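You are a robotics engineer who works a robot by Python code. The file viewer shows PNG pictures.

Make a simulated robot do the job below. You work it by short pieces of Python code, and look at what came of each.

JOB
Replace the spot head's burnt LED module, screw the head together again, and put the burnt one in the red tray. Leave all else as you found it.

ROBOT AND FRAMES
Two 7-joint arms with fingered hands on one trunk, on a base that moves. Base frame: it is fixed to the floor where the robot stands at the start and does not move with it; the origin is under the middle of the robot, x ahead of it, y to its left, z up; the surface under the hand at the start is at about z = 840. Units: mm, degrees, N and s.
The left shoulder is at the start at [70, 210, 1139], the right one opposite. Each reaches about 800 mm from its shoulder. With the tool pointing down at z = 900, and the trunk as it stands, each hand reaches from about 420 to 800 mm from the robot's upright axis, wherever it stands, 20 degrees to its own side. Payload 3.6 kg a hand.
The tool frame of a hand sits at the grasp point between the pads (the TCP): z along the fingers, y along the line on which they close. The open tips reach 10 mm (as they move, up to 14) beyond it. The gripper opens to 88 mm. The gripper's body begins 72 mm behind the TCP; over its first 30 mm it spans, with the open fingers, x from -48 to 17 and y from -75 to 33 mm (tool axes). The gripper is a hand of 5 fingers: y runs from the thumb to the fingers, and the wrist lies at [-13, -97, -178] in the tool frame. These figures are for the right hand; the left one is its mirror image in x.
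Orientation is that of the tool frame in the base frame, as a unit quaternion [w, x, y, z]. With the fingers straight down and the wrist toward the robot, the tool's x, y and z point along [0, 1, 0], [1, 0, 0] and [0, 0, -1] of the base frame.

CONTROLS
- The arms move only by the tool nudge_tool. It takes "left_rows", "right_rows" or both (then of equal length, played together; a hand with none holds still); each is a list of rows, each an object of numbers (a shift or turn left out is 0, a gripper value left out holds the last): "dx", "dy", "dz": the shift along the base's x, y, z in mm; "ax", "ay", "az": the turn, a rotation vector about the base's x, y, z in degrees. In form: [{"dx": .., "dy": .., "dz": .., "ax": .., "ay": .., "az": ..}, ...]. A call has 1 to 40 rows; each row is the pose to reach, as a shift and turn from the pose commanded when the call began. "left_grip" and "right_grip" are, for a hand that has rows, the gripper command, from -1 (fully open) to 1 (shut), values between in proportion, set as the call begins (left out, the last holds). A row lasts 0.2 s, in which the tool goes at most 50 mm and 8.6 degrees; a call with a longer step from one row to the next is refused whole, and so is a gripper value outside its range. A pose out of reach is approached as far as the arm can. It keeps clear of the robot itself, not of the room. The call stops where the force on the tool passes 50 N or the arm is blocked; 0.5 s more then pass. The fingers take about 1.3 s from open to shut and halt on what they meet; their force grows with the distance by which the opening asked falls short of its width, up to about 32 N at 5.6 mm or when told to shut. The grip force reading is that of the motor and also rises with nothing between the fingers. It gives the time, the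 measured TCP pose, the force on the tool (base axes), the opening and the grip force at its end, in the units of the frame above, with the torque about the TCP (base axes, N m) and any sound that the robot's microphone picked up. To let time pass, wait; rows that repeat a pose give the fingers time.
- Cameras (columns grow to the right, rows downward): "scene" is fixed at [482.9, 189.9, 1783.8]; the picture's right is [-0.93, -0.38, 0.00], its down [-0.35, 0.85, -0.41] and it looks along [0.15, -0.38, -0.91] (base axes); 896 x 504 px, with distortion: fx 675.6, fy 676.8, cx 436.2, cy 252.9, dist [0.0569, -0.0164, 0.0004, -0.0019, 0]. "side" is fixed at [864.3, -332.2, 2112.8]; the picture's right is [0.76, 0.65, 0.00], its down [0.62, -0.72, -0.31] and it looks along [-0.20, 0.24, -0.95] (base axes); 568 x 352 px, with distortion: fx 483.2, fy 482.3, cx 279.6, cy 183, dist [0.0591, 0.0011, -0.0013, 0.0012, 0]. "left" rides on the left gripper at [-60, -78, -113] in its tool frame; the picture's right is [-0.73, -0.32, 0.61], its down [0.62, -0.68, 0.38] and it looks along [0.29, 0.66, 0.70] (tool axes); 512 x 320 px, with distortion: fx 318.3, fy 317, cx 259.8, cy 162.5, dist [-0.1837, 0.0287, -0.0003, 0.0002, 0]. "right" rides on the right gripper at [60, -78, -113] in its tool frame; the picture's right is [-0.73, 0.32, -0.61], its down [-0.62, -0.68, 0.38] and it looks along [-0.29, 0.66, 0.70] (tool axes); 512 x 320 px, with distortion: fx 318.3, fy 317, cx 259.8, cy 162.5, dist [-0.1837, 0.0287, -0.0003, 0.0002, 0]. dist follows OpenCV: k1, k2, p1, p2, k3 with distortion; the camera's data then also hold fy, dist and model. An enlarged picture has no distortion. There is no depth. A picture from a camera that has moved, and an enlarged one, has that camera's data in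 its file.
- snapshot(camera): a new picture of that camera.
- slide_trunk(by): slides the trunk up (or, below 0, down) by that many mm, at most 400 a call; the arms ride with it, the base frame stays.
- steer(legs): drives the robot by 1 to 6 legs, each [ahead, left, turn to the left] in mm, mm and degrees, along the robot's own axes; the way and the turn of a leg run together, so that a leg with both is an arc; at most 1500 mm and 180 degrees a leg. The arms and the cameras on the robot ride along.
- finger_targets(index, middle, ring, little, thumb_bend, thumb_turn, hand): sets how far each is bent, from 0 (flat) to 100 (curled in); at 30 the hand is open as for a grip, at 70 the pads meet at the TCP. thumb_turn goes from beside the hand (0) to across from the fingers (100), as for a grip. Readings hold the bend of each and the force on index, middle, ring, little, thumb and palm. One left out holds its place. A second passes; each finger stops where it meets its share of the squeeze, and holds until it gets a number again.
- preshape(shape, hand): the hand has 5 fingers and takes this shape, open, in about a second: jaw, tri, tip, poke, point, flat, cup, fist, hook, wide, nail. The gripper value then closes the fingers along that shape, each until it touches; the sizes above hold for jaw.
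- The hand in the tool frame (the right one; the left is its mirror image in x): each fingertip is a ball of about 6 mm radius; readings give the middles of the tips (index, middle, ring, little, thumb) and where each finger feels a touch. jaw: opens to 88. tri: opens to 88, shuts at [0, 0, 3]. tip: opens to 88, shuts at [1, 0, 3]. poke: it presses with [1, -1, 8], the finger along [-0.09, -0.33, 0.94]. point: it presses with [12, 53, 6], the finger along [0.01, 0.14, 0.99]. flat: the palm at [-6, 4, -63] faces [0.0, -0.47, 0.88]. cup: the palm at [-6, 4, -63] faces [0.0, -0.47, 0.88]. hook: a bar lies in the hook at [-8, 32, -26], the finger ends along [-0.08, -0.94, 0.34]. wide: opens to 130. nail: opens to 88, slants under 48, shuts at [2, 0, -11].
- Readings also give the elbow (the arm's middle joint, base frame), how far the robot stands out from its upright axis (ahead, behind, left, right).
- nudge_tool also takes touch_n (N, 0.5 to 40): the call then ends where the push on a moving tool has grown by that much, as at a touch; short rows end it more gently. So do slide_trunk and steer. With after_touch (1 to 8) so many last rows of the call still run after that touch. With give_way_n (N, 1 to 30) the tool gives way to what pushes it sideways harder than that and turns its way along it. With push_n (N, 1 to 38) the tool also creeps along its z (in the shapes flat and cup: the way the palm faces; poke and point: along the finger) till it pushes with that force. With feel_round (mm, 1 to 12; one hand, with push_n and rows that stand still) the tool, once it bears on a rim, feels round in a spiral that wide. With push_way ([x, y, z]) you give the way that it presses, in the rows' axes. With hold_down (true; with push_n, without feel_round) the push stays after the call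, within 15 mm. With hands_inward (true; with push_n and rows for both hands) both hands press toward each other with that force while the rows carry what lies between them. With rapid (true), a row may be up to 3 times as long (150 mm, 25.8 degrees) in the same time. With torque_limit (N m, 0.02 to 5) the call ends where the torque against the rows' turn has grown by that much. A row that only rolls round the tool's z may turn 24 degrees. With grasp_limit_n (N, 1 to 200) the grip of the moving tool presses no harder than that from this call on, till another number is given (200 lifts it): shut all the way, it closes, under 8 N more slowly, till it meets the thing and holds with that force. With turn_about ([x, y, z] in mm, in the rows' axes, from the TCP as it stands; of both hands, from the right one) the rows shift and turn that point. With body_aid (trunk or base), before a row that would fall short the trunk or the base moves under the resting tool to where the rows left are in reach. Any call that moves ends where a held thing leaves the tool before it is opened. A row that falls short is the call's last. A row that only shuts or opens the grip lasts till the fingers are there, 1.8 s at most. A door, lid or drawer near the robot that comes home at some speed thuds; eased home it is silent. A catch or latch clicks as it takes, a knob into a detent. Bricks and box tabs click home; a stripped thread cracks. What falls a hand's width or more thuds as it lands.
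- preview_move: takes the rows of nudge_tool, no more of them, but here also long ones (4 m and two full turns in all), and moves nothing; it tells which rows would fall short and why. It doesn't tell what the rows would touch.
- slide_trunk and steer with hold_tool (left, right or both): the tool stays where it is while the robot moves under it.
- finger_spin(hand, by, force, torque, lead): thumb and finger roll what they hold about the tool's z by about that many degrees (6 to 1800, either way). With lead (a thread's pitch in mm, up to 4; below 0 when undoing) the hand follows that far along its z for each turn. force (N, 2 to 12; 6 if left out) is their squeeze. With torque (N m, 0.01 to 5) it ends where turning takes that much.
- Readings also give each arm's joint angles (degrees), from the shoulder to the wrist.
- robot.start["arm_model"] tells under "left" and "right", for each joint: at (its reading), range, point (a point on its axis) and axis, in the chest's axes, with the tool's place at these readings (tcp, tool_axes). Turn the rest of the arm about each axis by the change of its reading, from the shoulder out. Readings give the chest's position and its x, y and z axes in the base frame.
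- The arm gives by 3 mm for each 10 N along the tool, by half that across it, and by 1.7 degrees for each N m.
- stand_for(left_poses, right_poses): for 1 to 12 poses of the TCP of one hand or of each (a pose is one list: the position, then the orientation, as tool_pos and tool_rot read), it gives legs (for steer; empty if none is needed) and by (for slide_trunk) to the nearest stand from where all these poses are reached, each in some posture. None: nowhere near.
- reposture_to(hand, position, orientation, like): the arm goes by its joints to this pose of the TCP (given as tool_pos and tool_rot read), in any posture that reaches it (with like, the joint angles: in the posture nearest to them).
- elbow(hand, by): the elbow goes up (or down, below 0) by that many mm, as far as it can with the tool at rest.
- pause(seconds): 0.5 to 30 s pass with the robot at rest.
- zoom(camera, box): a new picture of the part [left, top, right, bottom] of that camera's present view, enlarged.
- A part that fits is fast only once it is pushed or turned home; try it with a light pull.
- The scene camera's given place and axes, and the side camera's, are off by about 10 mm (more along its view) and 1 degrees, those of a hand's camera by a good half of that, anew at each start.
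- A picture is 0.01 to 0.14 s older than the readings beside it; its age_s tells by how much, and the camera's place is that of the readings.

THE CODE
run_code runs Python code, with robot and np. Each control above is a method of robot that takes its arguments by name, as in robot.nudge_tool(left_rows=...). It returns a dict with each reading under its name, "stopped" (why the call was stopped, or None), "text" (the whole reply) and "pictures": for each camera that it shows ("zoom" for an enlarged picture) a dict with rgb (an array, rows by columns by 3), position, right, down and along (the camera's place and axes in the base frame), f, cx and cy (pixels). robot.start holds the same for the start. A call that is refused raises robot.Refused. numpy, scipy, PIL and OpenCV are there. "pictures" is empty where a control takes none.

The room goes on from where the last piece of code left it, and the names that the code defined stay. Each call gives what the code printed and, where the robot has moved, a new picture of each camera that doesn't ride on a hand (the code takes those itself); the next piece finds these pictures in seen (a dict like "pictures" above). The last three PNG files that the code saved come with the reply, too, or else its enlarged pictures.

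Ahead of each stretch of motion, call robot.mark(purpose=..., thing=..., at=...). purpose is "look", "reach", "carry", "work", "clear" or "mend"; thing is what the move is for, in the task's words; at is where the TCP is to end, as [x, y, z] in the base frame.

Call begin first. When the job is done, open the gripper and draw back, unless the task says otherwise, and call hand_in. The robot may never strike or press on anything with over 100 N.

Request:
begin()

```text
The code runs in /workdir/runs/start0.
time: 0.0
left_tool_pos: [537.4, 241.9, 1123.4]
left_tool_rot: [-0.001, 0.707, 0.707, 0.0]
left_ft_force: [0.2, -0.4, -0.6]
left_moment: [0.01, 0.02, 0.03]
left_width: 87.7
left_gripper_force: 0.0
left_shape: jaw
left_bend: [30.0, 30.0, 30.0, 30.0, 30.0, 97.0]
left_finger forces: [0.0, 0.1, 0.1, 0.1, 0.1, 0.0]
left_fingertips: [[-5.0, 48.9, 2.0], [8.4, 50.6, 3.2], [22.7, 49.5, 0.0], [35.9, 48.1, -15.5], [-0.3, -49.6, 0.7]]
left_joint angles: [114.7, 57.8, -91.0, 106.6, 80.3, -80.9, 49.7]
left_elbow: [241.2, 452.0, 1218.4]
right_tool_pos: [520.1, -228.4, 1078.0]
right_tool_rot: [-0.001, 0.707, 0.707, -0.001]
right_ft_force: [0.8, -0.1, -0.4]
right_moment: [0.02, 0.01, 0.0]
right_width: 87.7
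right_gripper_force: 0.0
right_shape: jaw
right_bend: [30.0, 30.0, 30.0, 30.0, 30.0, 97.0]
right_finger forces: [0.1, 0.0, 0.0, 0.0, 0.0, 0.0]
right_fingertips: [[5.1, 48.4, 2.3], [-9.6, 49.7, 2.2], [-23.6, 50.4, 0.2], [-35.4, 47.7, -15.9], [-0.2, -49.4, 1.7]]
right_joint angles: [105.8, 60.0, -86.5, 114.9, -106.1, 80.9, -124.2]
right_elbow: [242.2, -463.1, 1187.7]
trunk travel left (down, up): [-675.0, 265.0]
robot x, y, heading: [-1.1, 1.6, 0.0]
stands out: [601.0, 267.0, 520.0, 528.0]
chest position: [3.6, 0.4, 1139.1]
chest axes: [[1.0, 0.0, -0.0027], [0.0, 1.0, 0.0], [0.0027, 0.0, 1.0]]
at 0 s; pictures: scene, side
```

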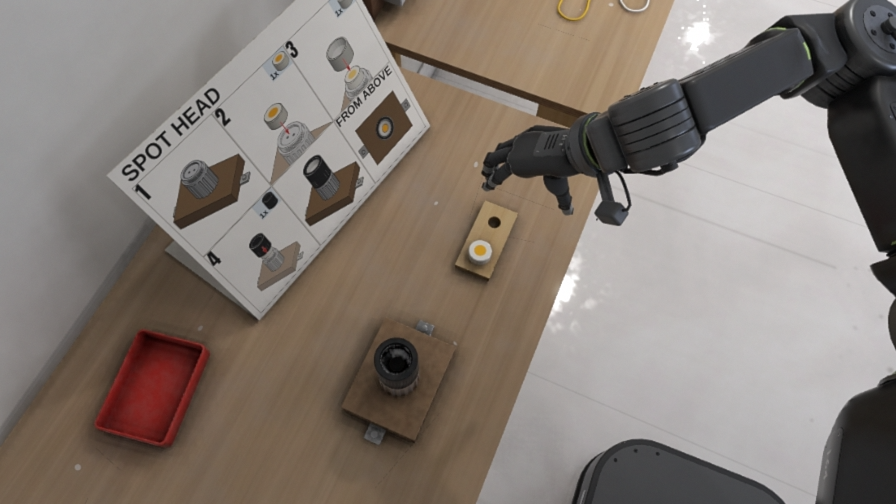

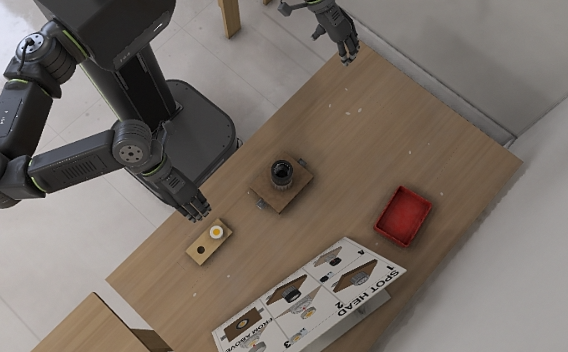

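```python
from PIL import Image
import cv2
def save(p,name,scale=1):
    im=Image.fromarray(np.asarray(p['rgb']).astype(np.uint8))
    if scale!=1: im=im.resize((int(im.width*scale),int(im.height*scale)),Image.LANCZOS)
    im.save(name)
def zoom(cam,box,name=None):
    r=robot.zoom(camera=cam,box=box)
    p=r['pictures']['zoom']
    if name: save(p,name)
    return p
z1=zoom('scene',[100,100,300,300],'a.png')
z2=zoom('scene',[240,0,440,200],'b.png')
z3=zoom('scene',[200,130,380,310],'c.png')
print({k:(v if k!='rgb' else v.shape) for k,v in z1.items()})
print(robot.start.keys())
print({k:(v if k!='rgb' else v.shape) for k,v in robot.start['pictures']['scene'].items()})
```

```text
{'position': array([ 482.9,  189.9, 1783.8]), 'right': array([-0.9257, -0.3783,  0.    ]), 'down': array([-0.3457,  0.8459, -0.406 ]), 'along': array([ 0.1536, -0.3759, -0.9139]), 'f': 1719.3, 'cx': 1041.3, 'cy': 386.2, 'age_s': 0.052, 'rgb': (506, 896, 3)}
dict_keys(['stopped', 'text', 'time', 'left_tool_pos', 'left_tool_rot', 'left_ft_force', 'left_moment', 'left_width', 'left_gripper_force', 'left_shape', 'left_bend', 'left_finger forces', 'left_fingertips', 'left_joint angles', 'left_elbow', 'right_tool_pos', 'right_tool_rot', 'right_ft_force', 'right_moment', 'right_width', 'right_gripper_force', 'right_shape', 'right_bend', 'right_finger forces', 'right_fingertips', 'right_joint angles', 'right_elbow', 'trunk travel left (down, up)', 'robot x, y, heading', 'stands out', 'chest position', 'chest axes', 'pictures', 'arm_model'])
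{'position': array([ 482.9,  189.9, 1783.8]), 'right': array([-0.9257, -0.3783,  0.    ]), 'down': array([-0.3457,  0.8459, -0.406 ]), 'along': array([ 0.1536, -0.3759, -0.9139]), 'f': 675.6, 'cx': 436.2, 'cy': 252.9, 'fy': 676.8, 'dist': array([ 0.0569, -0.0164,  0.0004, -0.0019,  0.    ]), 'model': 'radial', 'age_s': 0.052, 'rgb': (504, 896, 3)}
at 0 s; pictures: a.png, b.png, c.png
```

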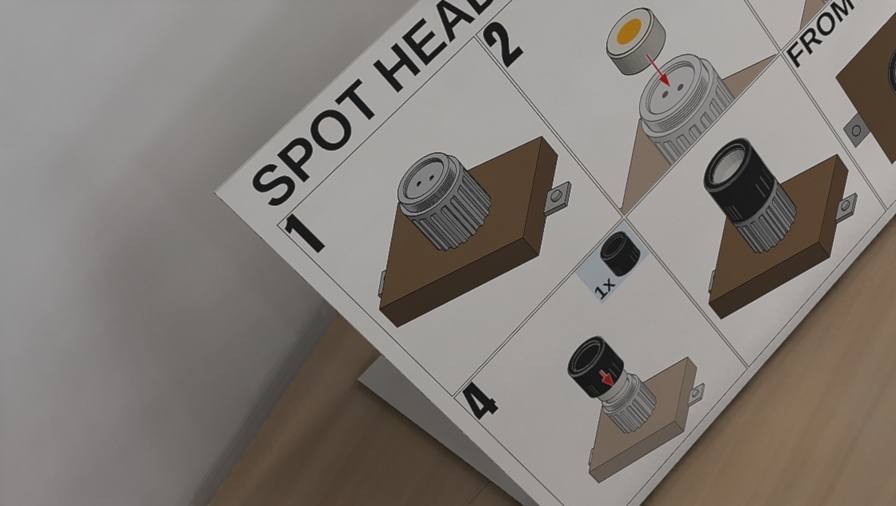

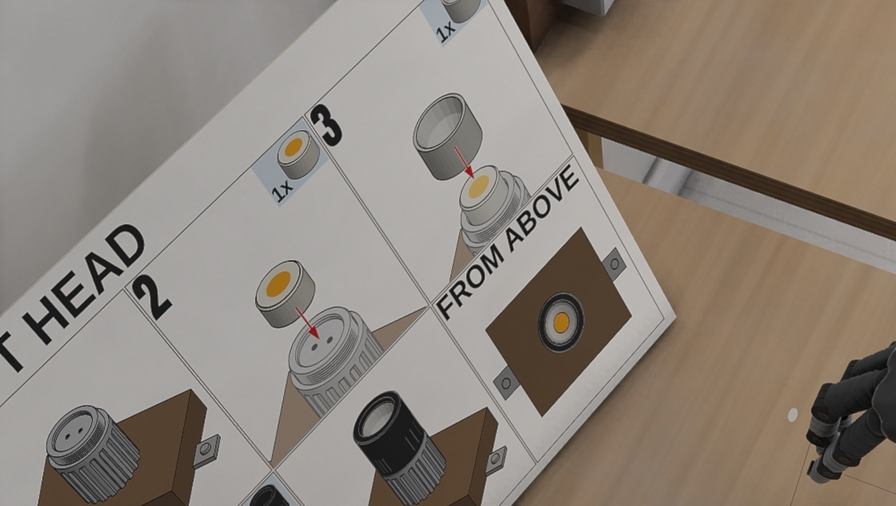

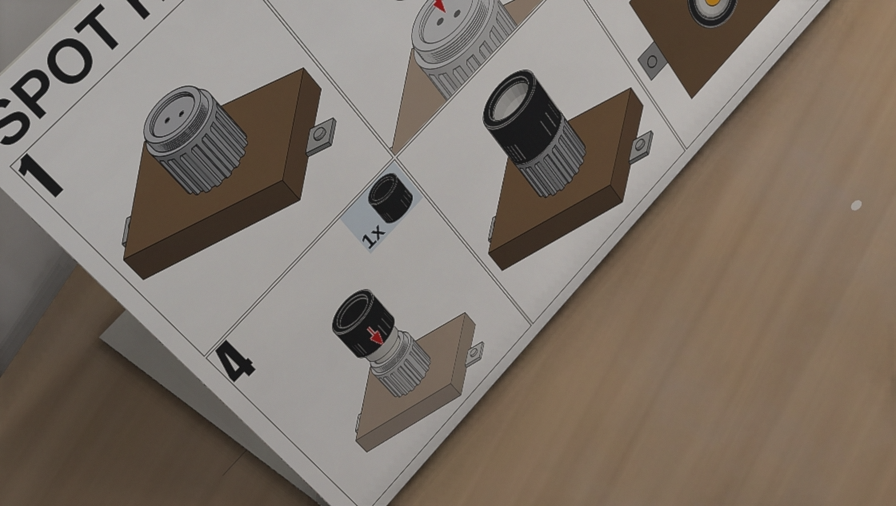

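```python
zh=zoom('scene',[325,325,475,410],'a.png')
zm=zoom('scene',[410,195,560,285],'b.png')
zs=zoom('side',[235,145,330,205],'c.png')
```

```text
at 0 s; pictures: a.png, b.png, c.png
```

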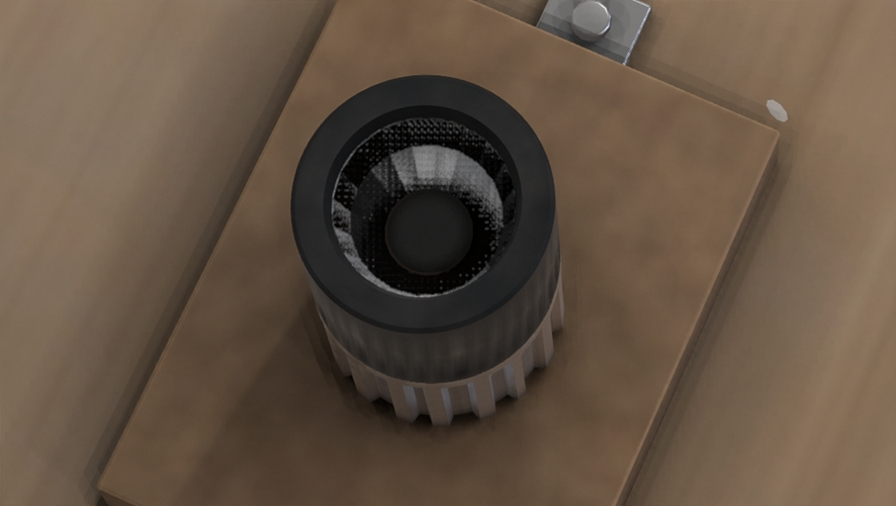

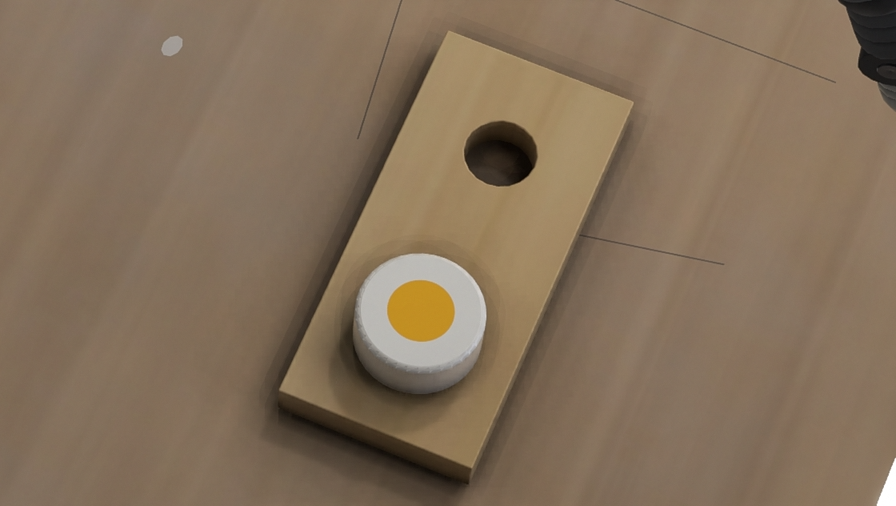

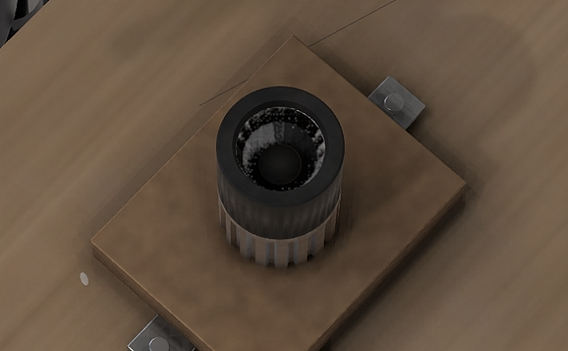

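```python
zsm=zoom('side',[165,212,260,272],'a.png')
z=zoom('scene',[290,25,400,110],'b.png')
z=zoom('scene',[230,85,340,170],'c.png')
```

```text
at 0 s; pictures: a.png, b.png, c.png
```

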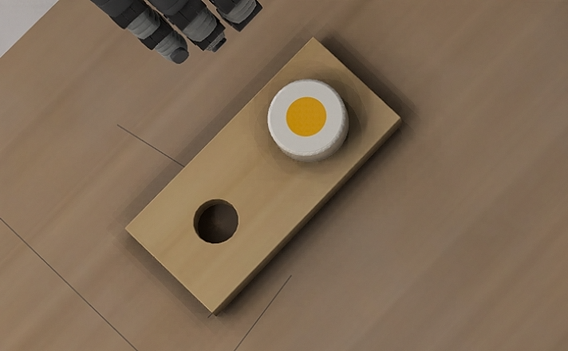

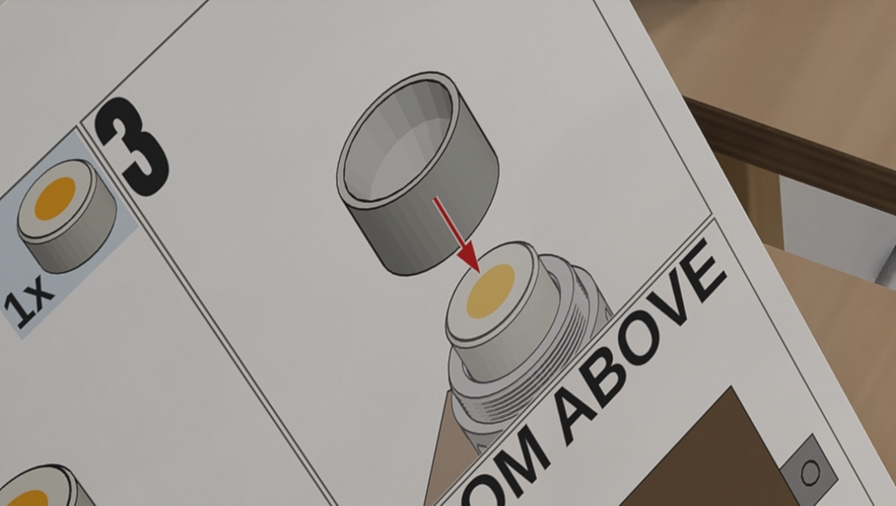

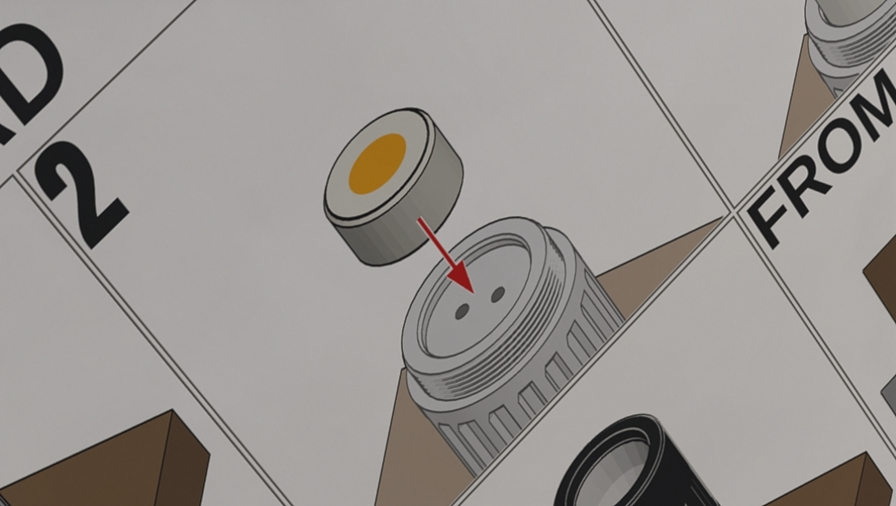

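```python
def ray(p,u,v):
    if 'dist' in p and p.get('dist') is not None:
        K=np.array([[p['f'],0,p['cx']],[0,p.get('fy',p['f']),p['cy']],[0,0,1.]])
        x,y=cv2.undistortPoints(np.array([[[u,v]]],float),K,np.array(p['dist'],float))[0,0]
    else:
        x=(u-p['cx'])/p['f']; y=(v-p['cy'])/p['f']
    d=np.array(p['right'])*x+np.array(p['down'])*y+np.array(p['along'])
    return np.array(p['position'],float), d/np.linalg.norm(d)
def onz(p,u,v,z):
    o,d=ray(p,u,v); return o+d*(z-o[2])/d[2]
def tri(*obs):
    A=np.zeros((3,3));b=np.zeros(3);rs=[]
    for p,u,v in obs:
        o,d=ray(p,u,v);M=np.eye(3)-np.outer(d,d);A+=M;b+=M@o;rs.append((o,M))
    X=np.linalg.solve(A,b)
    return X,[round(float(np.linalg.norm(M@(X-o))),1) for o,M in rs]
def proj(p,X):
    X=np.atleast_2d(X)-np.array(p['position'])
    c=np.stack([X@np.array(p['right']),X@np.array(p['down']),X@np.array(p['along'])],1)
    if 'dist' in p and p.get('dist') is not None:
        K=np.array([[p['f'],0,p['cx']],[0,p.get('fy',p['f']),p['cy']],[0,0,1.]])
        return cv2.projectPoints(c,np.zeros(3),np.zeros(3),K,np.array(p['dist'],float))[0][:,0]
    return np.stack([p['cx']+p['f']*c[:,0]/c[:,2],p['cy']+p['f']*c[:,1]/c[:,2]],1)
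np.set_printoptions(precision=1,suppress=True)
S=robot.start['pictures']['scene'];D=robot.start['pictures']['side']
print('head top',tri((zh,423,201),(zs,281,146)))
print('module top',tri((zm,421,310),(zsm,306,116)))
print('hole',tri((zm,501,153),(zsm,216,221)))
print('blk c1',tri((zm,449,31),(zsm,214,313)))
print('blk c2',tri((zm,633,101),(zsm,125,228)))
print('blk c3',tri((zm,471,468),(zsm,313,37)))
print('blk c4',tri((zm,279,390),(zsm,401,118)))
print('board c',tri((zh,779,130),(zs,91,241)))
print('board c',tri((zh,98,488),(zs,466,184)))
print('speck',tri((zh,777,110),(zs,84,278)))
print('bolt',tri((zh,591,18),(zs,158,345)))
print('tray',tri((S,153,388),(D,403,216)))
for z in (zh,zm,zs,zsm): print(z['f'],z['cx'],z['cy'],z['rgb'].shape)
print(robot.start['arm_model'])
```

```text
head top (array([606.9,  -5.2, 950.1]), [10.2, 10.2])
module top (array([ 569.3, -225.2,  862.1]), [11.6, 11.6])
hole (array([ 567.3, -285.7,  845. ]), [11.7, 11.7])
blk c1 (array([ 594.5, -316.5,  843.7]), [11.4, 11.4])
blk c2 (array([ 538.7, -314.7,  845.4]), [11.9, 11.9])
blk c3 (array([ 542.5, -194.6,  845.2]), [11.5, 11.5])
blk c4 (array([ 598.3, -196.3,  844.8]), [11.3, 11.3])
board c (array([549.9, -73.6, 858.7]), [10.7, 10.7])
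board c (array([663.6,  62.9, 857.1]), [10.0, 10.0])
speck (array([553.9, -84.7, 835.6]), [11.0, 11.0])
bolt (array([603.5, -87.5, 842. ]), [11.3, 11.3])
tray (array([914.1, 133.6, 851.7]), [9.9, 9.9])
4042.9 663.7 -429.7 (506, 896, 3)
3802.6 173.7 325.1 (506, 896, 3)
2821.7 266.9 222.2 (351, 568, 3)
2825.6 675.5 -169.8 (351, 568, 3)
{'left': {'at': [114.71, 57.8, -91.02, 106.6, 80.31, -80.94, 49.68], 'range': [[-66.0, 170.0], [-23.0, 147.0], [-147.0, 147.0], [2.0, 144.0], [-164.0, 164.0], [-81.0, 81.0], [-172.0, 172.0]], 'point': [[66.9, 142.4, 0.3], [66.9, 210.3, 0.3], [111.4, 288.2, 20.9], [237.8, 454.4, 79.0], [314.1, 403.4, 112.4], [433.8, 254.5, 164.2], [467.1, 254.5, 120.4]], 'axis': [[0.0, -1.0, 0.0], [-0.4205, 0.0, 0.9073], [-0.4835, -0.8462, -0.2241], [0.4068, 0.0095, -0.9135], [-0.6047, 0.7523, -0.2615], [-0.6065, -0.6477, -0.4611], [-0.605, -0.0002, 0.7962]], 'slides': [False, False, False, False, False, False, False], 'tcp': [531.4, 241.9, -13.3], 'tool_axes': [[-0.0008, 1.0, -0.0003], [1.0, 0.0008, 0.004], [0.004, -0.0003, -1.0]]}, 'right': {'at': [105.76, 59.98, -86.53, 114.88, -106.08, 80.93, -124.17], 'range': [[-66.0, 170.0], [-23.0, 147.0], [-147.0, 147.0], [2.0, 144.0], [-164.0, 164.0], [-81.0, 81.0], [-172.0, 172.0]], 'point': [[66.9, -142.4, 0.3], [66.9, -210.3, 0.3], [111.2, -290.0, 13.0], [238.2, -461.4, 51.0], [310.9, -402.0, 77.8], [417.2, -240.1, 119.5], [450.5, -240.1, 75.7]], 'axis': [[0.0, -1.0, 0.0], [0.2743, 0.0, -0.9616], [0.4811, -0.8659, 0.1372], [-0.3242, -0.0303, 0.9455], [0.5366, 0.8173, 0.2102], [-0.6588, 0.5613, -0.5009], [0.6053, 0.0002, -0.796]], 'slides': [False, False, False, False, False, False, False], 'tcp': [514.8, -227.5, -57.9], 'tool_axes': [[-0.0005, 1.0, -0.0001], [1.0, 0.0005, 0.0044], [0.0044, -0.0001, -1.0]]}}
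at 0 s; pictures: none, as the robot has not moved
```

```python
def snap(cam,name=None,scale=1):
    p=robot.snapshot(camera=cam)['pictures'][cam]
    if name: save(p,name,scale)
    return p
R0=snap('right','a.png',2);L0=snap('left','b.png',2)
for p in (R0,L0): print({k:(np.round(v,3).tolist() if k not in('rgb','model') else 0) for k,v in p.items()})
zf=zoom('scene',[460,130,610,230],'c.png')
```

```text
{'position': [443.8, -169.4, 1191.2], 'right': [0.324, -0.725, 0.608], 'down': [-0.682, -0.624, -0.381], 'along': [0.655, -0.291, -0.697], 'f': 318.3, 'cx': 259.8, 'cy': 162.5, 'fy': 317.0, 'dist': [-0.184, 0.029, -0.0, 0.0, 0.0], 'model': 0, 'age_s': 0.048, 'rgb': 0}
{'position': [460.5, 181.4, 1236.3], 'right': [-0.325, -0.726, -0.606], 'down': [-0.682, 0.624, -0.381], 'along': [0.655, 0.289, -0.698], 'f': 318.3, 'cx': 259.8, 'cy': 162.5, 'fy': 317.0, 'dist': [-0.184, 0.029, -0.0, 0.0, 0.0], 'model': 0, 'age_s': 0.034, 'rgb': 0}
at 0 s; pictures: a.png, b.png, c.png
```

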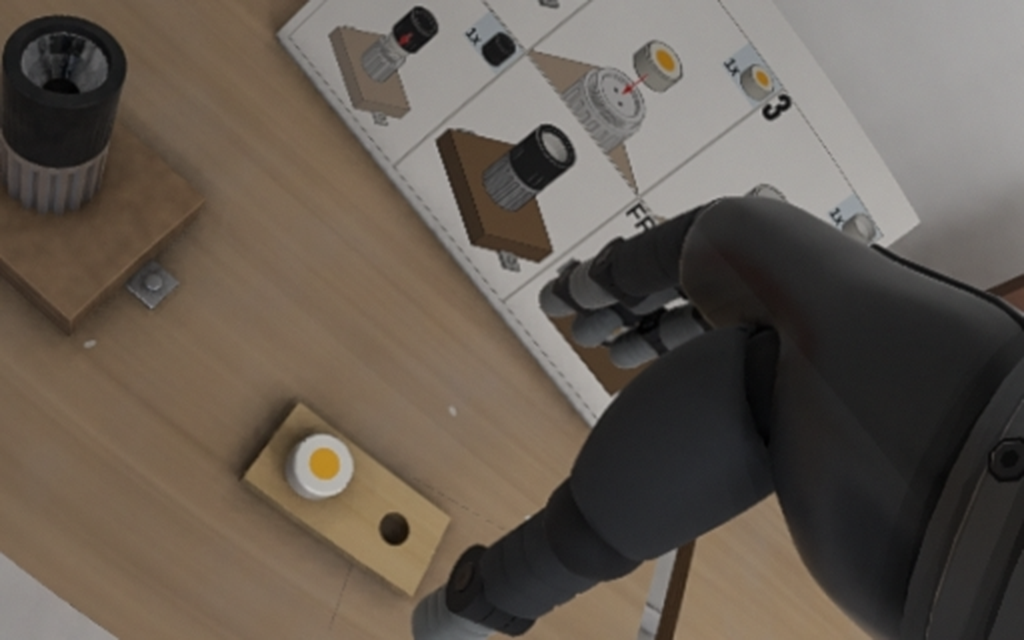

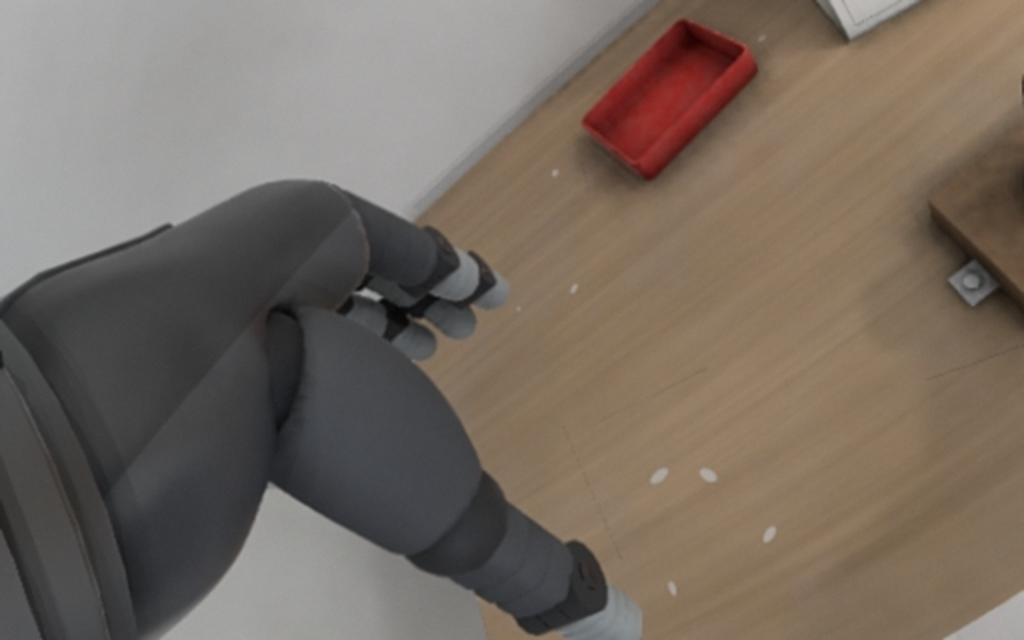

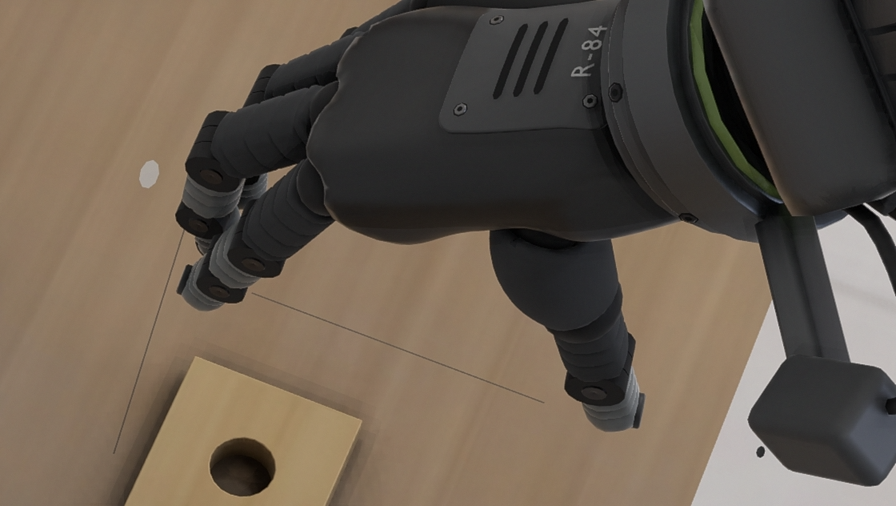

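```python
from scipy.spatial.transform import Rotation as Rot
def Rq(q): return Rot.from_quat([q[1],q[2],q[3],q[0]]).as_matrix()
def tips(r,h):
    return np.array(r[h+'_tool_pos'])+np.array(r[h+'_fingertips'])@Rq(r[h+'_tool_rot']).T
zfs=zoom('side',[150,175,245,235])
zfl=zoom('side',[290,10,385,70])
def mark(p,pts,name,scale=1):
    im=np.asarray(p['rgb']).astype(np.uint8).copy()
    if scale!=1: im=cv2.resize(im,None,fx=scale,fy=scale,interpolation=cv2.INTER_CUBIC)
    for u,v in pts:
        cv2.drawMarker(im,(int(round((u+.5)*scale-.5)),int(round((v+.5)*scale-.5))),(0,255,0),cv2.MARKER_CROSS,8,1)
    Image.fromarray(im).save(name)
mark(zfs,proj(zfs,tips(robot.start,'right')),'a.png',2)
mark(zfl,proj(zfl,tips(robot.start,'left')),'b.png',2)
mark(zf,proj(zf,tips(robot.start,'right')),'c.png',1)
print(proj(zfs,tips(robot.start,'right')),proj(zfl,tips(robot.start,'left')),proj(zf,tips(robot.start,'right')))
print(proj(R0,tips(robot.start,'right'))*2,proj(L0,tips(robot.start,'left'))*2)
```

```text
[[355.5 210.3]
 [331.4 241.1]
 [306.5 268.5]
 [272.6 277.3]
 [160.1  60.4]] [[342.1 324.5]
 [365.8 306.2]
 [386.7 276.4]
 [410.2 230.4]
 [157.4 176.4]] [[271.5 236.7]
 [287.5 185.4]
 [305.3 133.7]
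 [339.1  61.7]
 [672.5 353.8]]
[[552.4 298.7]
 [590.1 328. ]
 [628.1 353.3]
 [695.  365.2]
 [424.9 649.6]] [[478.5 299. ]
 [446.9 326.1]
 [406.9 354.7]
 [337.8 367. ]
 [604.7 650.3]]
at 0 s; pictures: a.png, b.png, c.png
```

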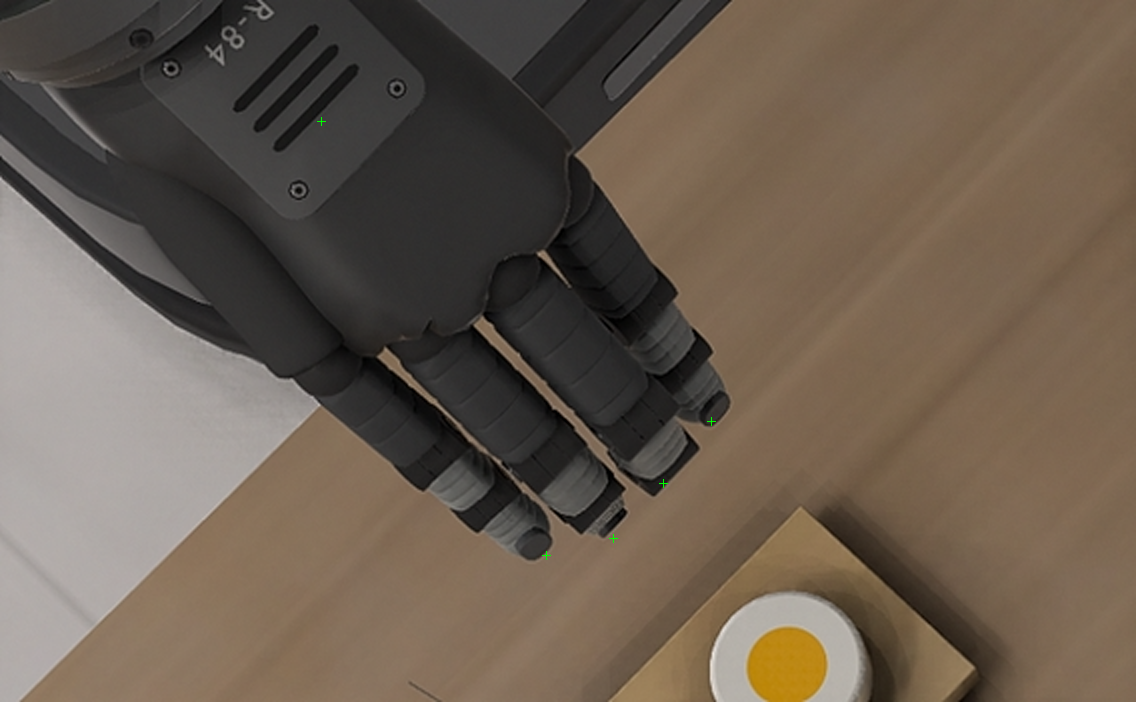

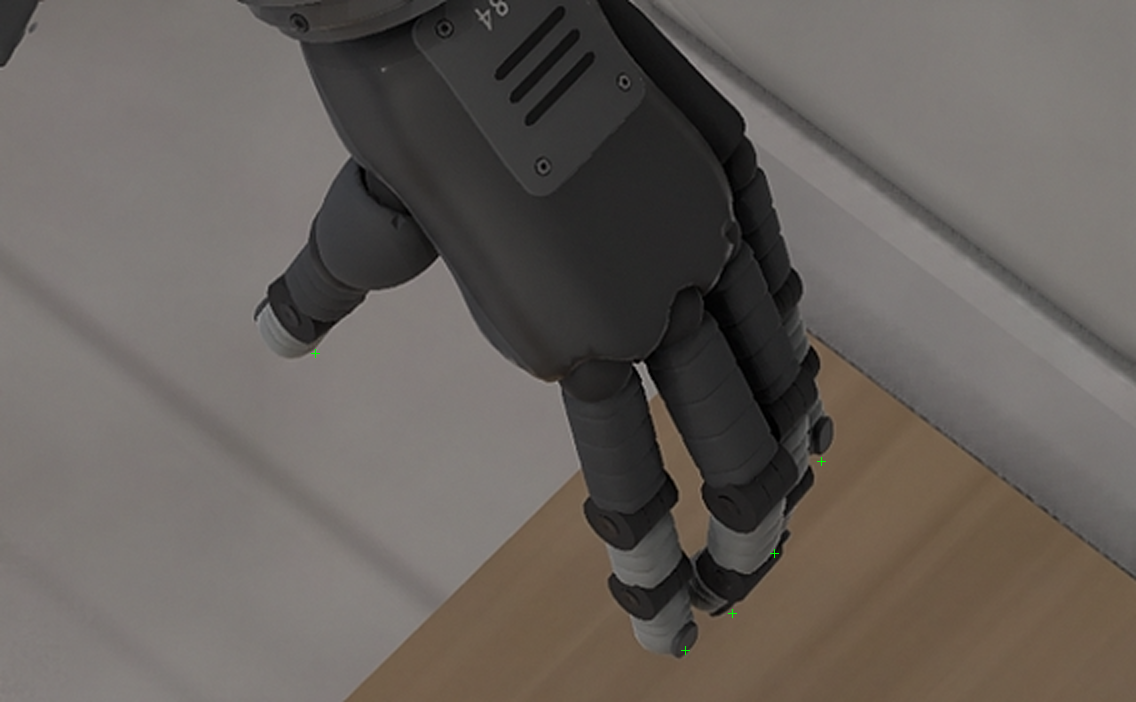

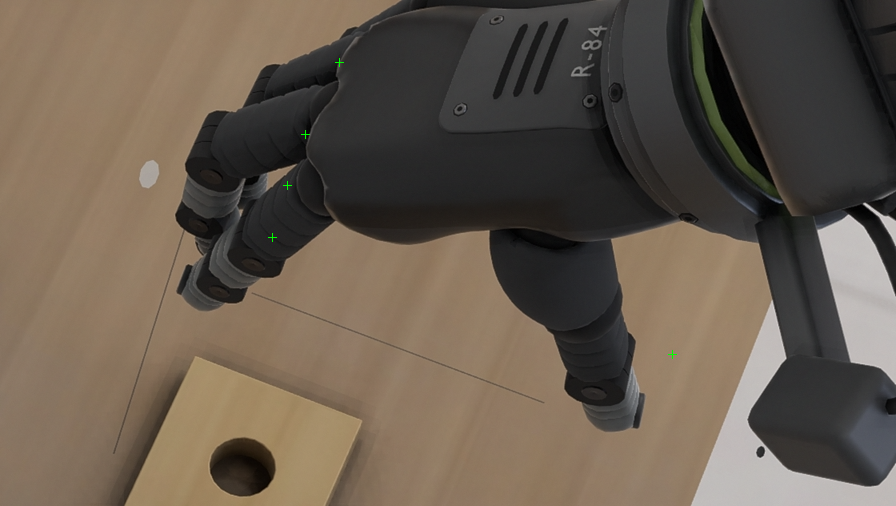

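```python
zr1=zoom('right',[0,0,180,180]); save(zr1,'a.png',2)
zr2=zoom('right',[100,190,270,300]); save(zr2,'b.png',2)
zr3=zoom('right',[255,110,365,190]); save(zr3,'c.png',2)
```

```text
at 0 s; pictures: a.png, b.png, c.png
```

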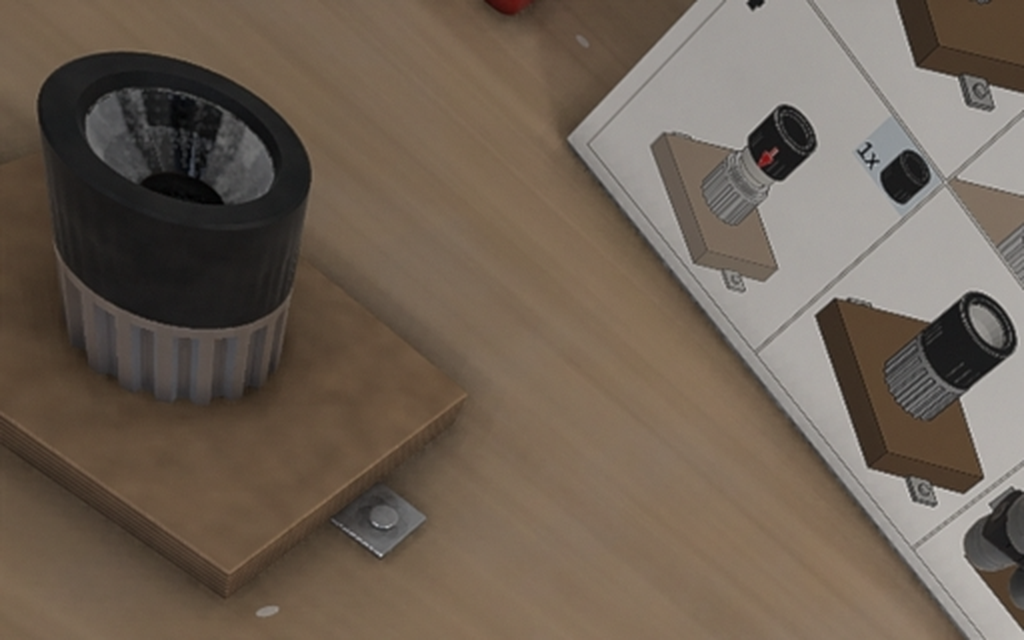

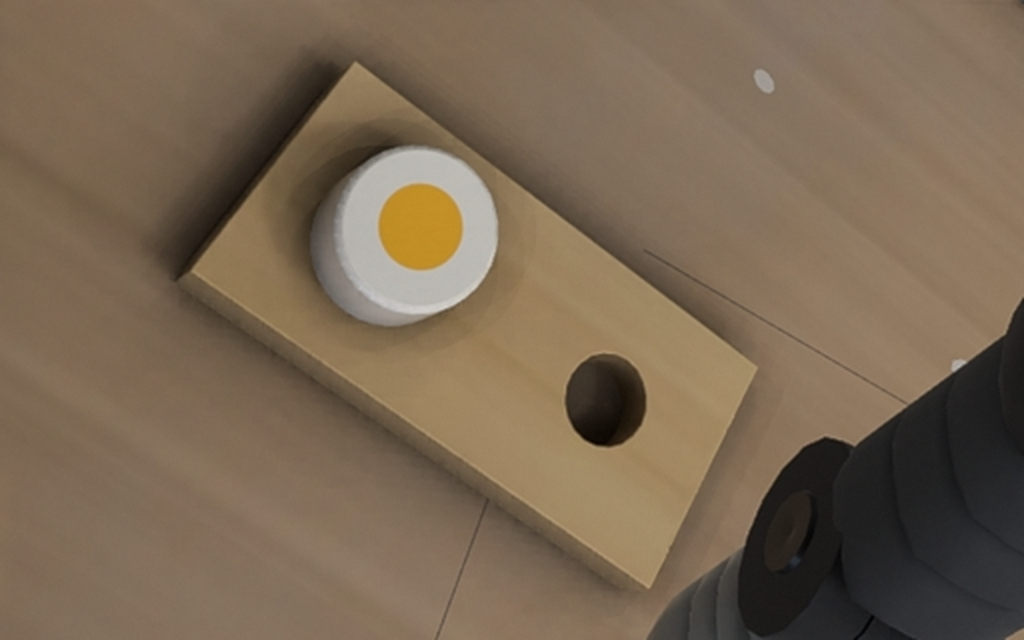

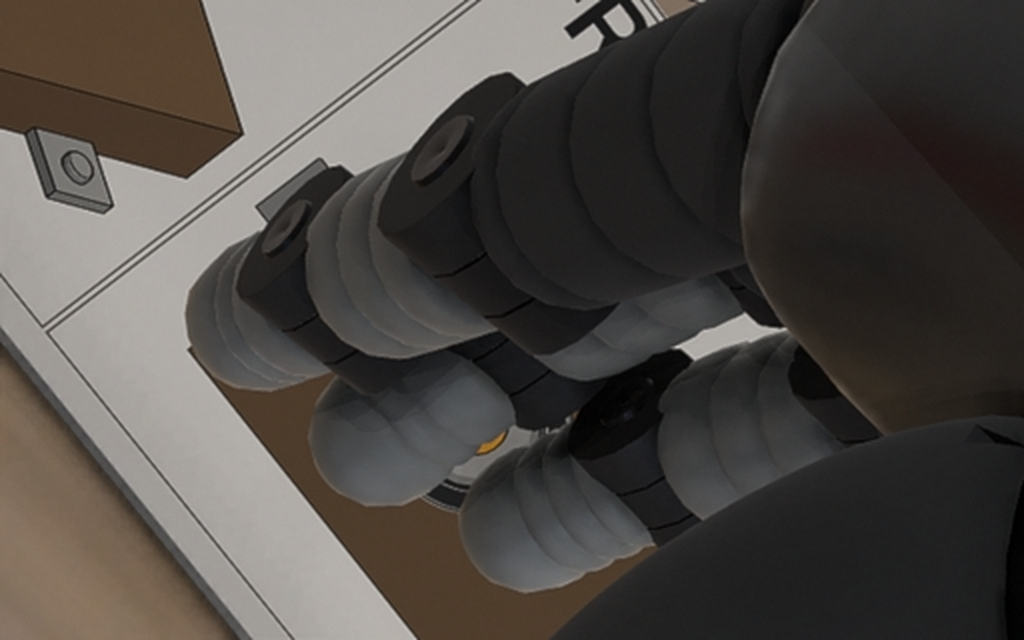

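```python
zt=zoom('scene',[60,290,280,480]); save(zt,'a.png',1)
zts=zoom('side',[320,90,500,260]); save(zts,'b.png',2)
zl1=zoom('left',[230,0,512,176]); save(zl1,'c.png',2)
```

```text
at 0 s; pictures: a.png, b.png, c.png
```

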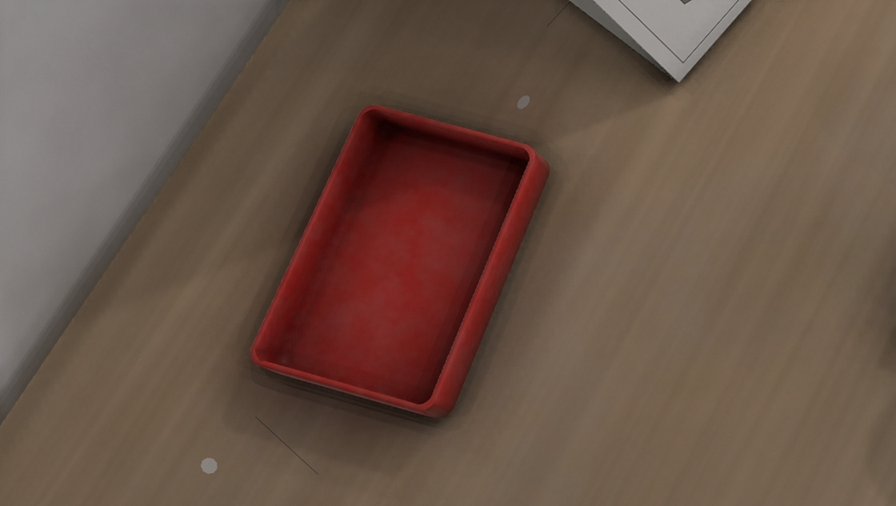

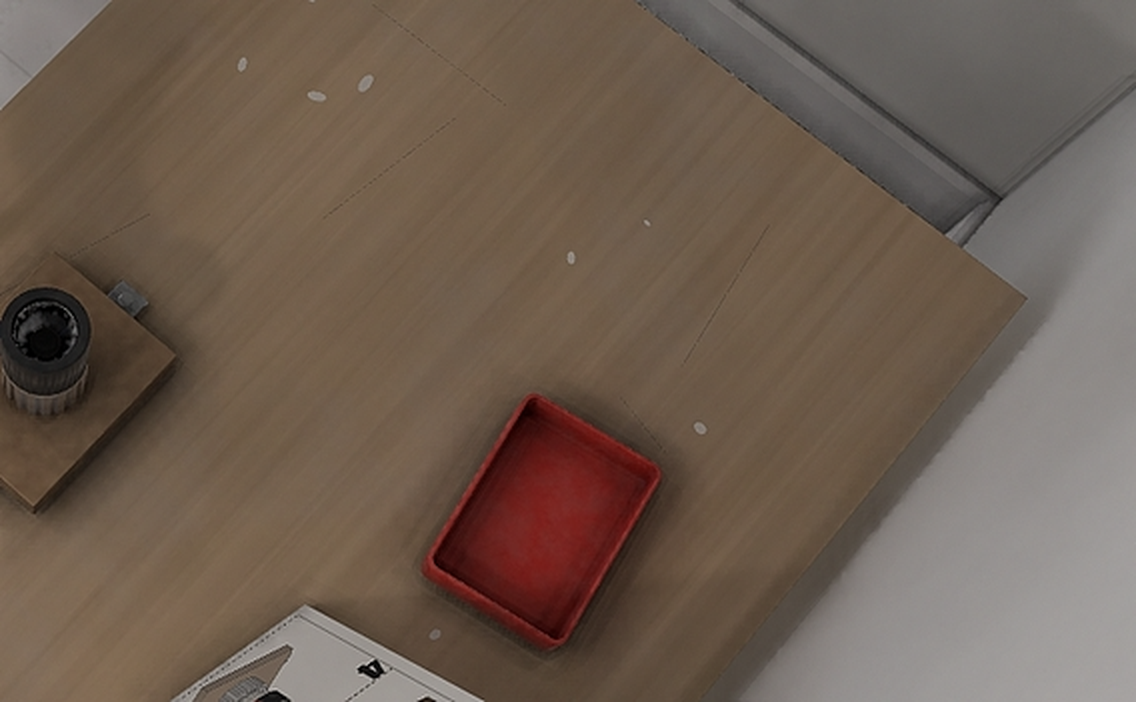

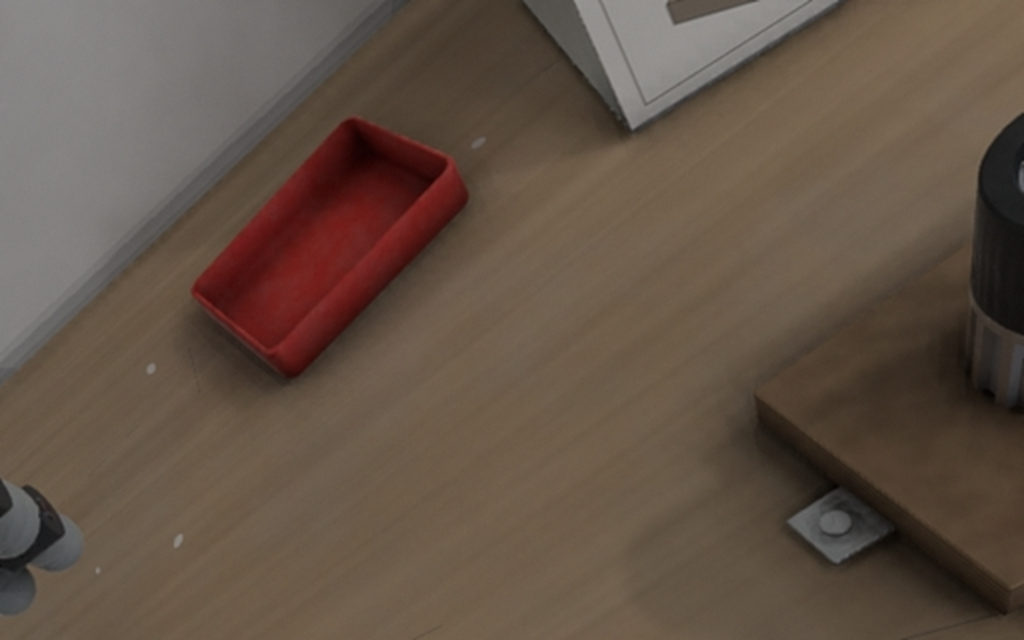

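```python
from scipy.optimize import least_squares
OBS=[] # (cam,pic,name,u,v,sigma_px)
KNOWN={} # name:(X,sigma)
TABLE=set()
def ob(cam,p,name,U,V,sc=1,sig=1.5):
    OBS.append((cam,{k:v for k,v in p.items() if k!='rgb'},name,(U+.5)/sc-.5,(V+.5)/sc-.5,sig/sc))
for n,u,v in [('head',423,201),('bA',779,130),('bC',98,488),('sp1',777,110),('bolt1',591,18)]: ob('scene',zh,n,u,v,sig=2)
for n,u,v in [('head',281,146),('bA',91,241),('bC',466,184),('sp1',84,278),('bolt1',158,345),('bolt2',394,102),('bD',293,36)]: ob('side',zs,n,u,v)
for n,u,v in [('mod',421,310.5),('hole',501,153),('k1',449,31),('k2',633,101),('k3',471,468),('k4',279,390),('sp2',172,45.5)]: ob('scene',zm,n,u,v)
for n,u,v in [('mod',306,116),('hole',216,221),('k1',214,313),('k2',125,228),('k3',313,37),('k4',401,118)]: ob('side',zsm,n,u,v)
for n,u,v in [('bA',227,574),('bB',466,395),('sp1',267,611),('bolt1',384,516),('sp3',583,41),('card',570,139)]: ob('right',zr1,n,u,v,2,2)
for n,u,v in [('mod',420.5,226.5),('hole',606,400),('k1',757,367),('k2',650,588),('k3',188,270),('k4',355,62),('sp2',764,81)]: ob('right',zr2,n,u,v,2,2)
for n,u,v in [('sp3',523,102),('sp4',209,465.5),('card',679,81),('t1',369,106),('t2',533,147),('t3',433,411),('t4',253,359)]: ob('scene',zt,n,u,v,1,1.5 if n[0]!='t' else 4)
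for n,u,v in [('sp3',435,634),('sp4',700,428),('card',304,605),('sp5',571,258),('sp6',647,223),('sp7',365.5,83.5),('sp8',317,96),('sp9',242,64.5),('bB',33,507),('t1',559,644),('t2',428,565),('t3',531,394),('t4',661,470)]: ob('side',zts,n,u,v,2,2 if n[0]!='t' else 5)
for n,u,v in [('sp3',478,143),('sp4',151,369),('card',632,128),('sp5',178,541),('sp6',98,570.5),('bolt2',835,522),('bC',756,395),('bD',1006,591),('t1',352,118),('t2',452,159),('t3',274,358),('t4',193,293)]: ob('left',zl1,n,u,v,2,2 if n[0]!='t' else 5)
for n,u,v in [('sp7',659,475.5),('sp8',708.5,474.5),('sp9',769,534)]: ob('left',L0,n,u,v,2,2)
ob('scene',S,'bolt2',374,433.5,1,1);ob('scene',S,'bD',414.5,439,1,1);ob('scene',S,'bB',384,321,1,1)
TABLE|={'sp%d'%i for i in range(1,10)}
tr=tips(robot.start,'right');tl=tips(robot.start,'left')
for i in range(5): KNOWN['r%d'%i]=(tr[i],0.8);KNOWN['l%d'%i]=(tl[i],0.8)
ob('scene',zf,'r0',204,287,1,6);ob('scene',zf,'r4',609,408,1,6)
ob('side',zfs,'r0',700,402,2,8);ob('side',zfs,'r3',526,535,2,8)
ob('side',zfl,'l0',664,628,2,8);ob('side',zfl,'l4',290,332,2,8)
ob('right',zr3,'r0',255,320,2,12);ob('right',zr3,'r1',378,436,2,10);ob('right',zr3,'r2',530,522,2,10)
ob('left',L0,'l0',492,292,2,4);ob('left',L0,'l1',458,321,2,4);ob('left',L0,'l2',419,343,2,4)
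CAMS=['scene','side','right','left']
COR={c:np.zeros(6) for c in CAMS}
def corr(cam,p,c=None):
    c=COR[cam] if c is None else c
    M=np.stack([p['right'],p['down'],p['along']],1)
    M2=M@Rot.from_rotvec(np.radians(c[3:])).as_matrix()
    q=dict(p);q['position']=np.array(p['position'])+M@c[:3];q['right'],q['down'],q['along']=M2.T
    return q
PTS={}
def bundle(verbose=True):
    names=sorted({o[2] for o in OBS})
    X0=[]
    for n in names:
        if n in KNOWN: X0.append(KNOWN[n][0])
        elif n in PTS: X0.append(PTS[n])
        else:
            oo=[(corr(o[0],o[1]),o[3],o[4]) for o in OBS if o[2]==n]
            X0.append(tri(*oo)[0] if len(oo)>1 else onz(*oo[0],840))
    x0=np.concatenate([np.concatenate([COR[c] for c in CAMS]),[840],np.ravel(X0)])
    idx={n:i for i,n in enumerate(names)}
    def f(x):
        C={c:x[6*i:6*i+6] for i,c in enumerate(CAMS)};zt_=x[24];X=x[25:].reshape(-1,3);r=[]
        for cam,p,n,u,v,s in OBS:
            r+=list((proj(corr(cam,p,C[cam]),X[idx[n]])[0]-[u,v])/s)
        for c in CAMS:
            k=1 if c in('scene','side') else .55
            r+=list(C[c]/(k*np.array([8,8,12,.8,.8,.8])))
        for n in names:
            if n in KNOWN: r+=list((X[idx[n]]-KNOWN[n][0])/KNOWN[n][1])
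            if n in TABLE: r.append((X[idx[n]][2]-zt_)/.3)
        r.append((zt_-840)/10)
        return np.array(r)
    s=least_squares(f,x0,loss='soft_l1',f_scale=2)
    x=s.x
    for i,c in enumerate(CAMS): COR[c]=x[6*i:6*i+6]
    for n in names: PTS[n]=x[25:].reshape(-1,3)[idx[n]]
    r=f(x)
    cov=np.linalg.pinv(s.jac.T@s.jac);sd=np.sqrt(np.diag(cov))
    if verbose:
        print('table',x[24],sd[24],'rms',np.sqrt(np.mean(r**2)))
        for c in CAMS: print(c,np.round(COR[c],2).tolist())
        for n in names:
            if n not in KNOWN: print(n,PTS[n],sd[25:].reshape(-1,3)[idx[n]])
        for i,o in enumerate(OBS):
            if np.hypot(*r[2*i:2*i+2])>2.5: print('big',o[0],o[2],r[2*i:2*i+2])
bundle()
```

```text
table 840.8533601044883 2.2472908589098837 rms 0.4131070317208184
scene [10.25, -10.17, -2.88, 0.15, 0.27, 0.45]
side [-2.11, -3.6, -1.27, -0.42, 0.31, 0.07]
right [-1.0, -1.29, -13.98, -0.4, -0.14, -0.05]
left [-1.79, 1.29, -9.03, -0.32, -0.21, -0.31]
bA [549.8 -82.2 863.8] [1.1 0.9 2.2]
bB [659.9 -85.2 860.2] [1.6 1.1 2.8]
bC [664.5  53.  861.4] [1.3 1.  2.3]
bD [555.7  57.3 862.6] [1.3 1.  2.4]
bolt1 [603.8 -96.6 847.7] [1.2 0.9 2.2]
bolt2 [610.4  67.3 847.5] [1.4 1.  2.5]
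card [831.8 -19.8 846.8] [2.  1.2 2.5]
head [607.1 -14.3 955.6] [1.  0.8 2.2]
hole [ 566.2 -293.4  853. ] [1.3 1.3 2.2]
k1 [ 593.  -324.2  852.3] [1.3 1.4 2.2]
k2 [ 537.5 -322.1  853.3] [1.3 1.4 2.2]
k3 [ 542.  -202.6  852.2] [1.1 1.  2.2]
k4 [ 597.7 -204.9  851.9] [1.2 1.  2.1]
mod [ 568.5 -233.3  869.3] [1.2 1.  2. ]
sp1 [554.  -93.5 840.9] [1.1 0.9 2.2]
sp2 [ 665.3 -297.   840.9] [1.6 1.5 2.3]
sp3 [907.3  21.4 840.9] [2.2 1.4 2.3]
sp4 [958.4 247.  840.8] [2.6 1.9 2.3]
sp5 [822.  290.3 840.8] [2.3 2.  2.3]
sp6 [846.8 345.1 840.8] [2.4 2.2 2.3]
sp7 [634.8 303.7 840.9] [1.9 1.9 2.3]
sp8 [614.8 273.4 840.9] [1.8 1.8 2.3]
sp9 [559.4 258.9 840.9] [1.7 1.7 2.3]
t1 [969.2  58.2 868.9] [3.4 2.  4.5]
t2 [876.4  46.2 871.5] [3.  1.9 4.4]
t3 [857.7 182.  866.3] [3.1 2.  4.9]
t4 [953.3 193.7 867.5] [3.5 2.2 4.9]
big scene bB [ 1.  -2.6]
at 0 s; pictures: none, as the robot has not moved
```

```python
def circ(c,r,n=72):
    a=np.linspace(0,2*np.pi,n,endpoint=False); return np.array(c)+np.stack([r*np.cos(a),r*np.sin(a),0*a],1)
def overlay(cam,p,curves,name,scale=1,gamma=0.7,crop=None):
    im=(255*(np.asarray(p['rgb'])/255.)**gamma).astype(np.uint8)
    if scale!=1: im=cv2.resize(im,None,fx=scale,fy=scale,interpolation=cv2.INTER_CUBIC)
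    q=corr(cam,p);cols=[(0,255,0),(255,0,0),(0,200,255),(255,255,0),(255,0,255),(255,128,0)]
    for i,c in enumerate(curves):
        for u,v in proj(q,c):
            U,V=(u+.5)*scale-.5,(v+.5)*scale-.5
            if abs(U)<1e4 and abs(V)<1e4: cv2.circle(im,(int(round(U)),int(round(V))),1,cols[i%6],-1)
    if crop: im=im[crop[1]:crop[3],crop[0]:crop[2]]
    Image.fromarray(im).save(name)
H=PTS['head'].copy()
q=corr('scene',zh)
print(np.linalg.norm(onz(q,291,207,H[2])-onz(q,555,200,H[2])), np.linalg.norm(onz(q,326,205,H[2])-onz(q,521,200,H[2])))
q=corr('scene',zm);M=PTS['mod']
print(np.linalg.norm(onz(q,353,315,M[2])-onz(q,487,315,M[2])), np.linalg.norm(onz(q,464,153,852.5)-onz(q,538,153,852.5)))
cs=[circ(H,27.5),circ([H[0],H[1],910],27.5),circ([H[0],H[1],862],26)]
overlay('scene',zh,cs,'a.png');overlay('right',zr1,cs,'b.png',2)
overlay('right',zr2,[circ(M,16),circ([M[0],M[1],852.5],16)],'c.png',2)
```

```text
55.797019919714266 41.21793479716783
35.6153290038791 20.417025795258297
at 0 s; pictures: a.png, b.png, c.png
```

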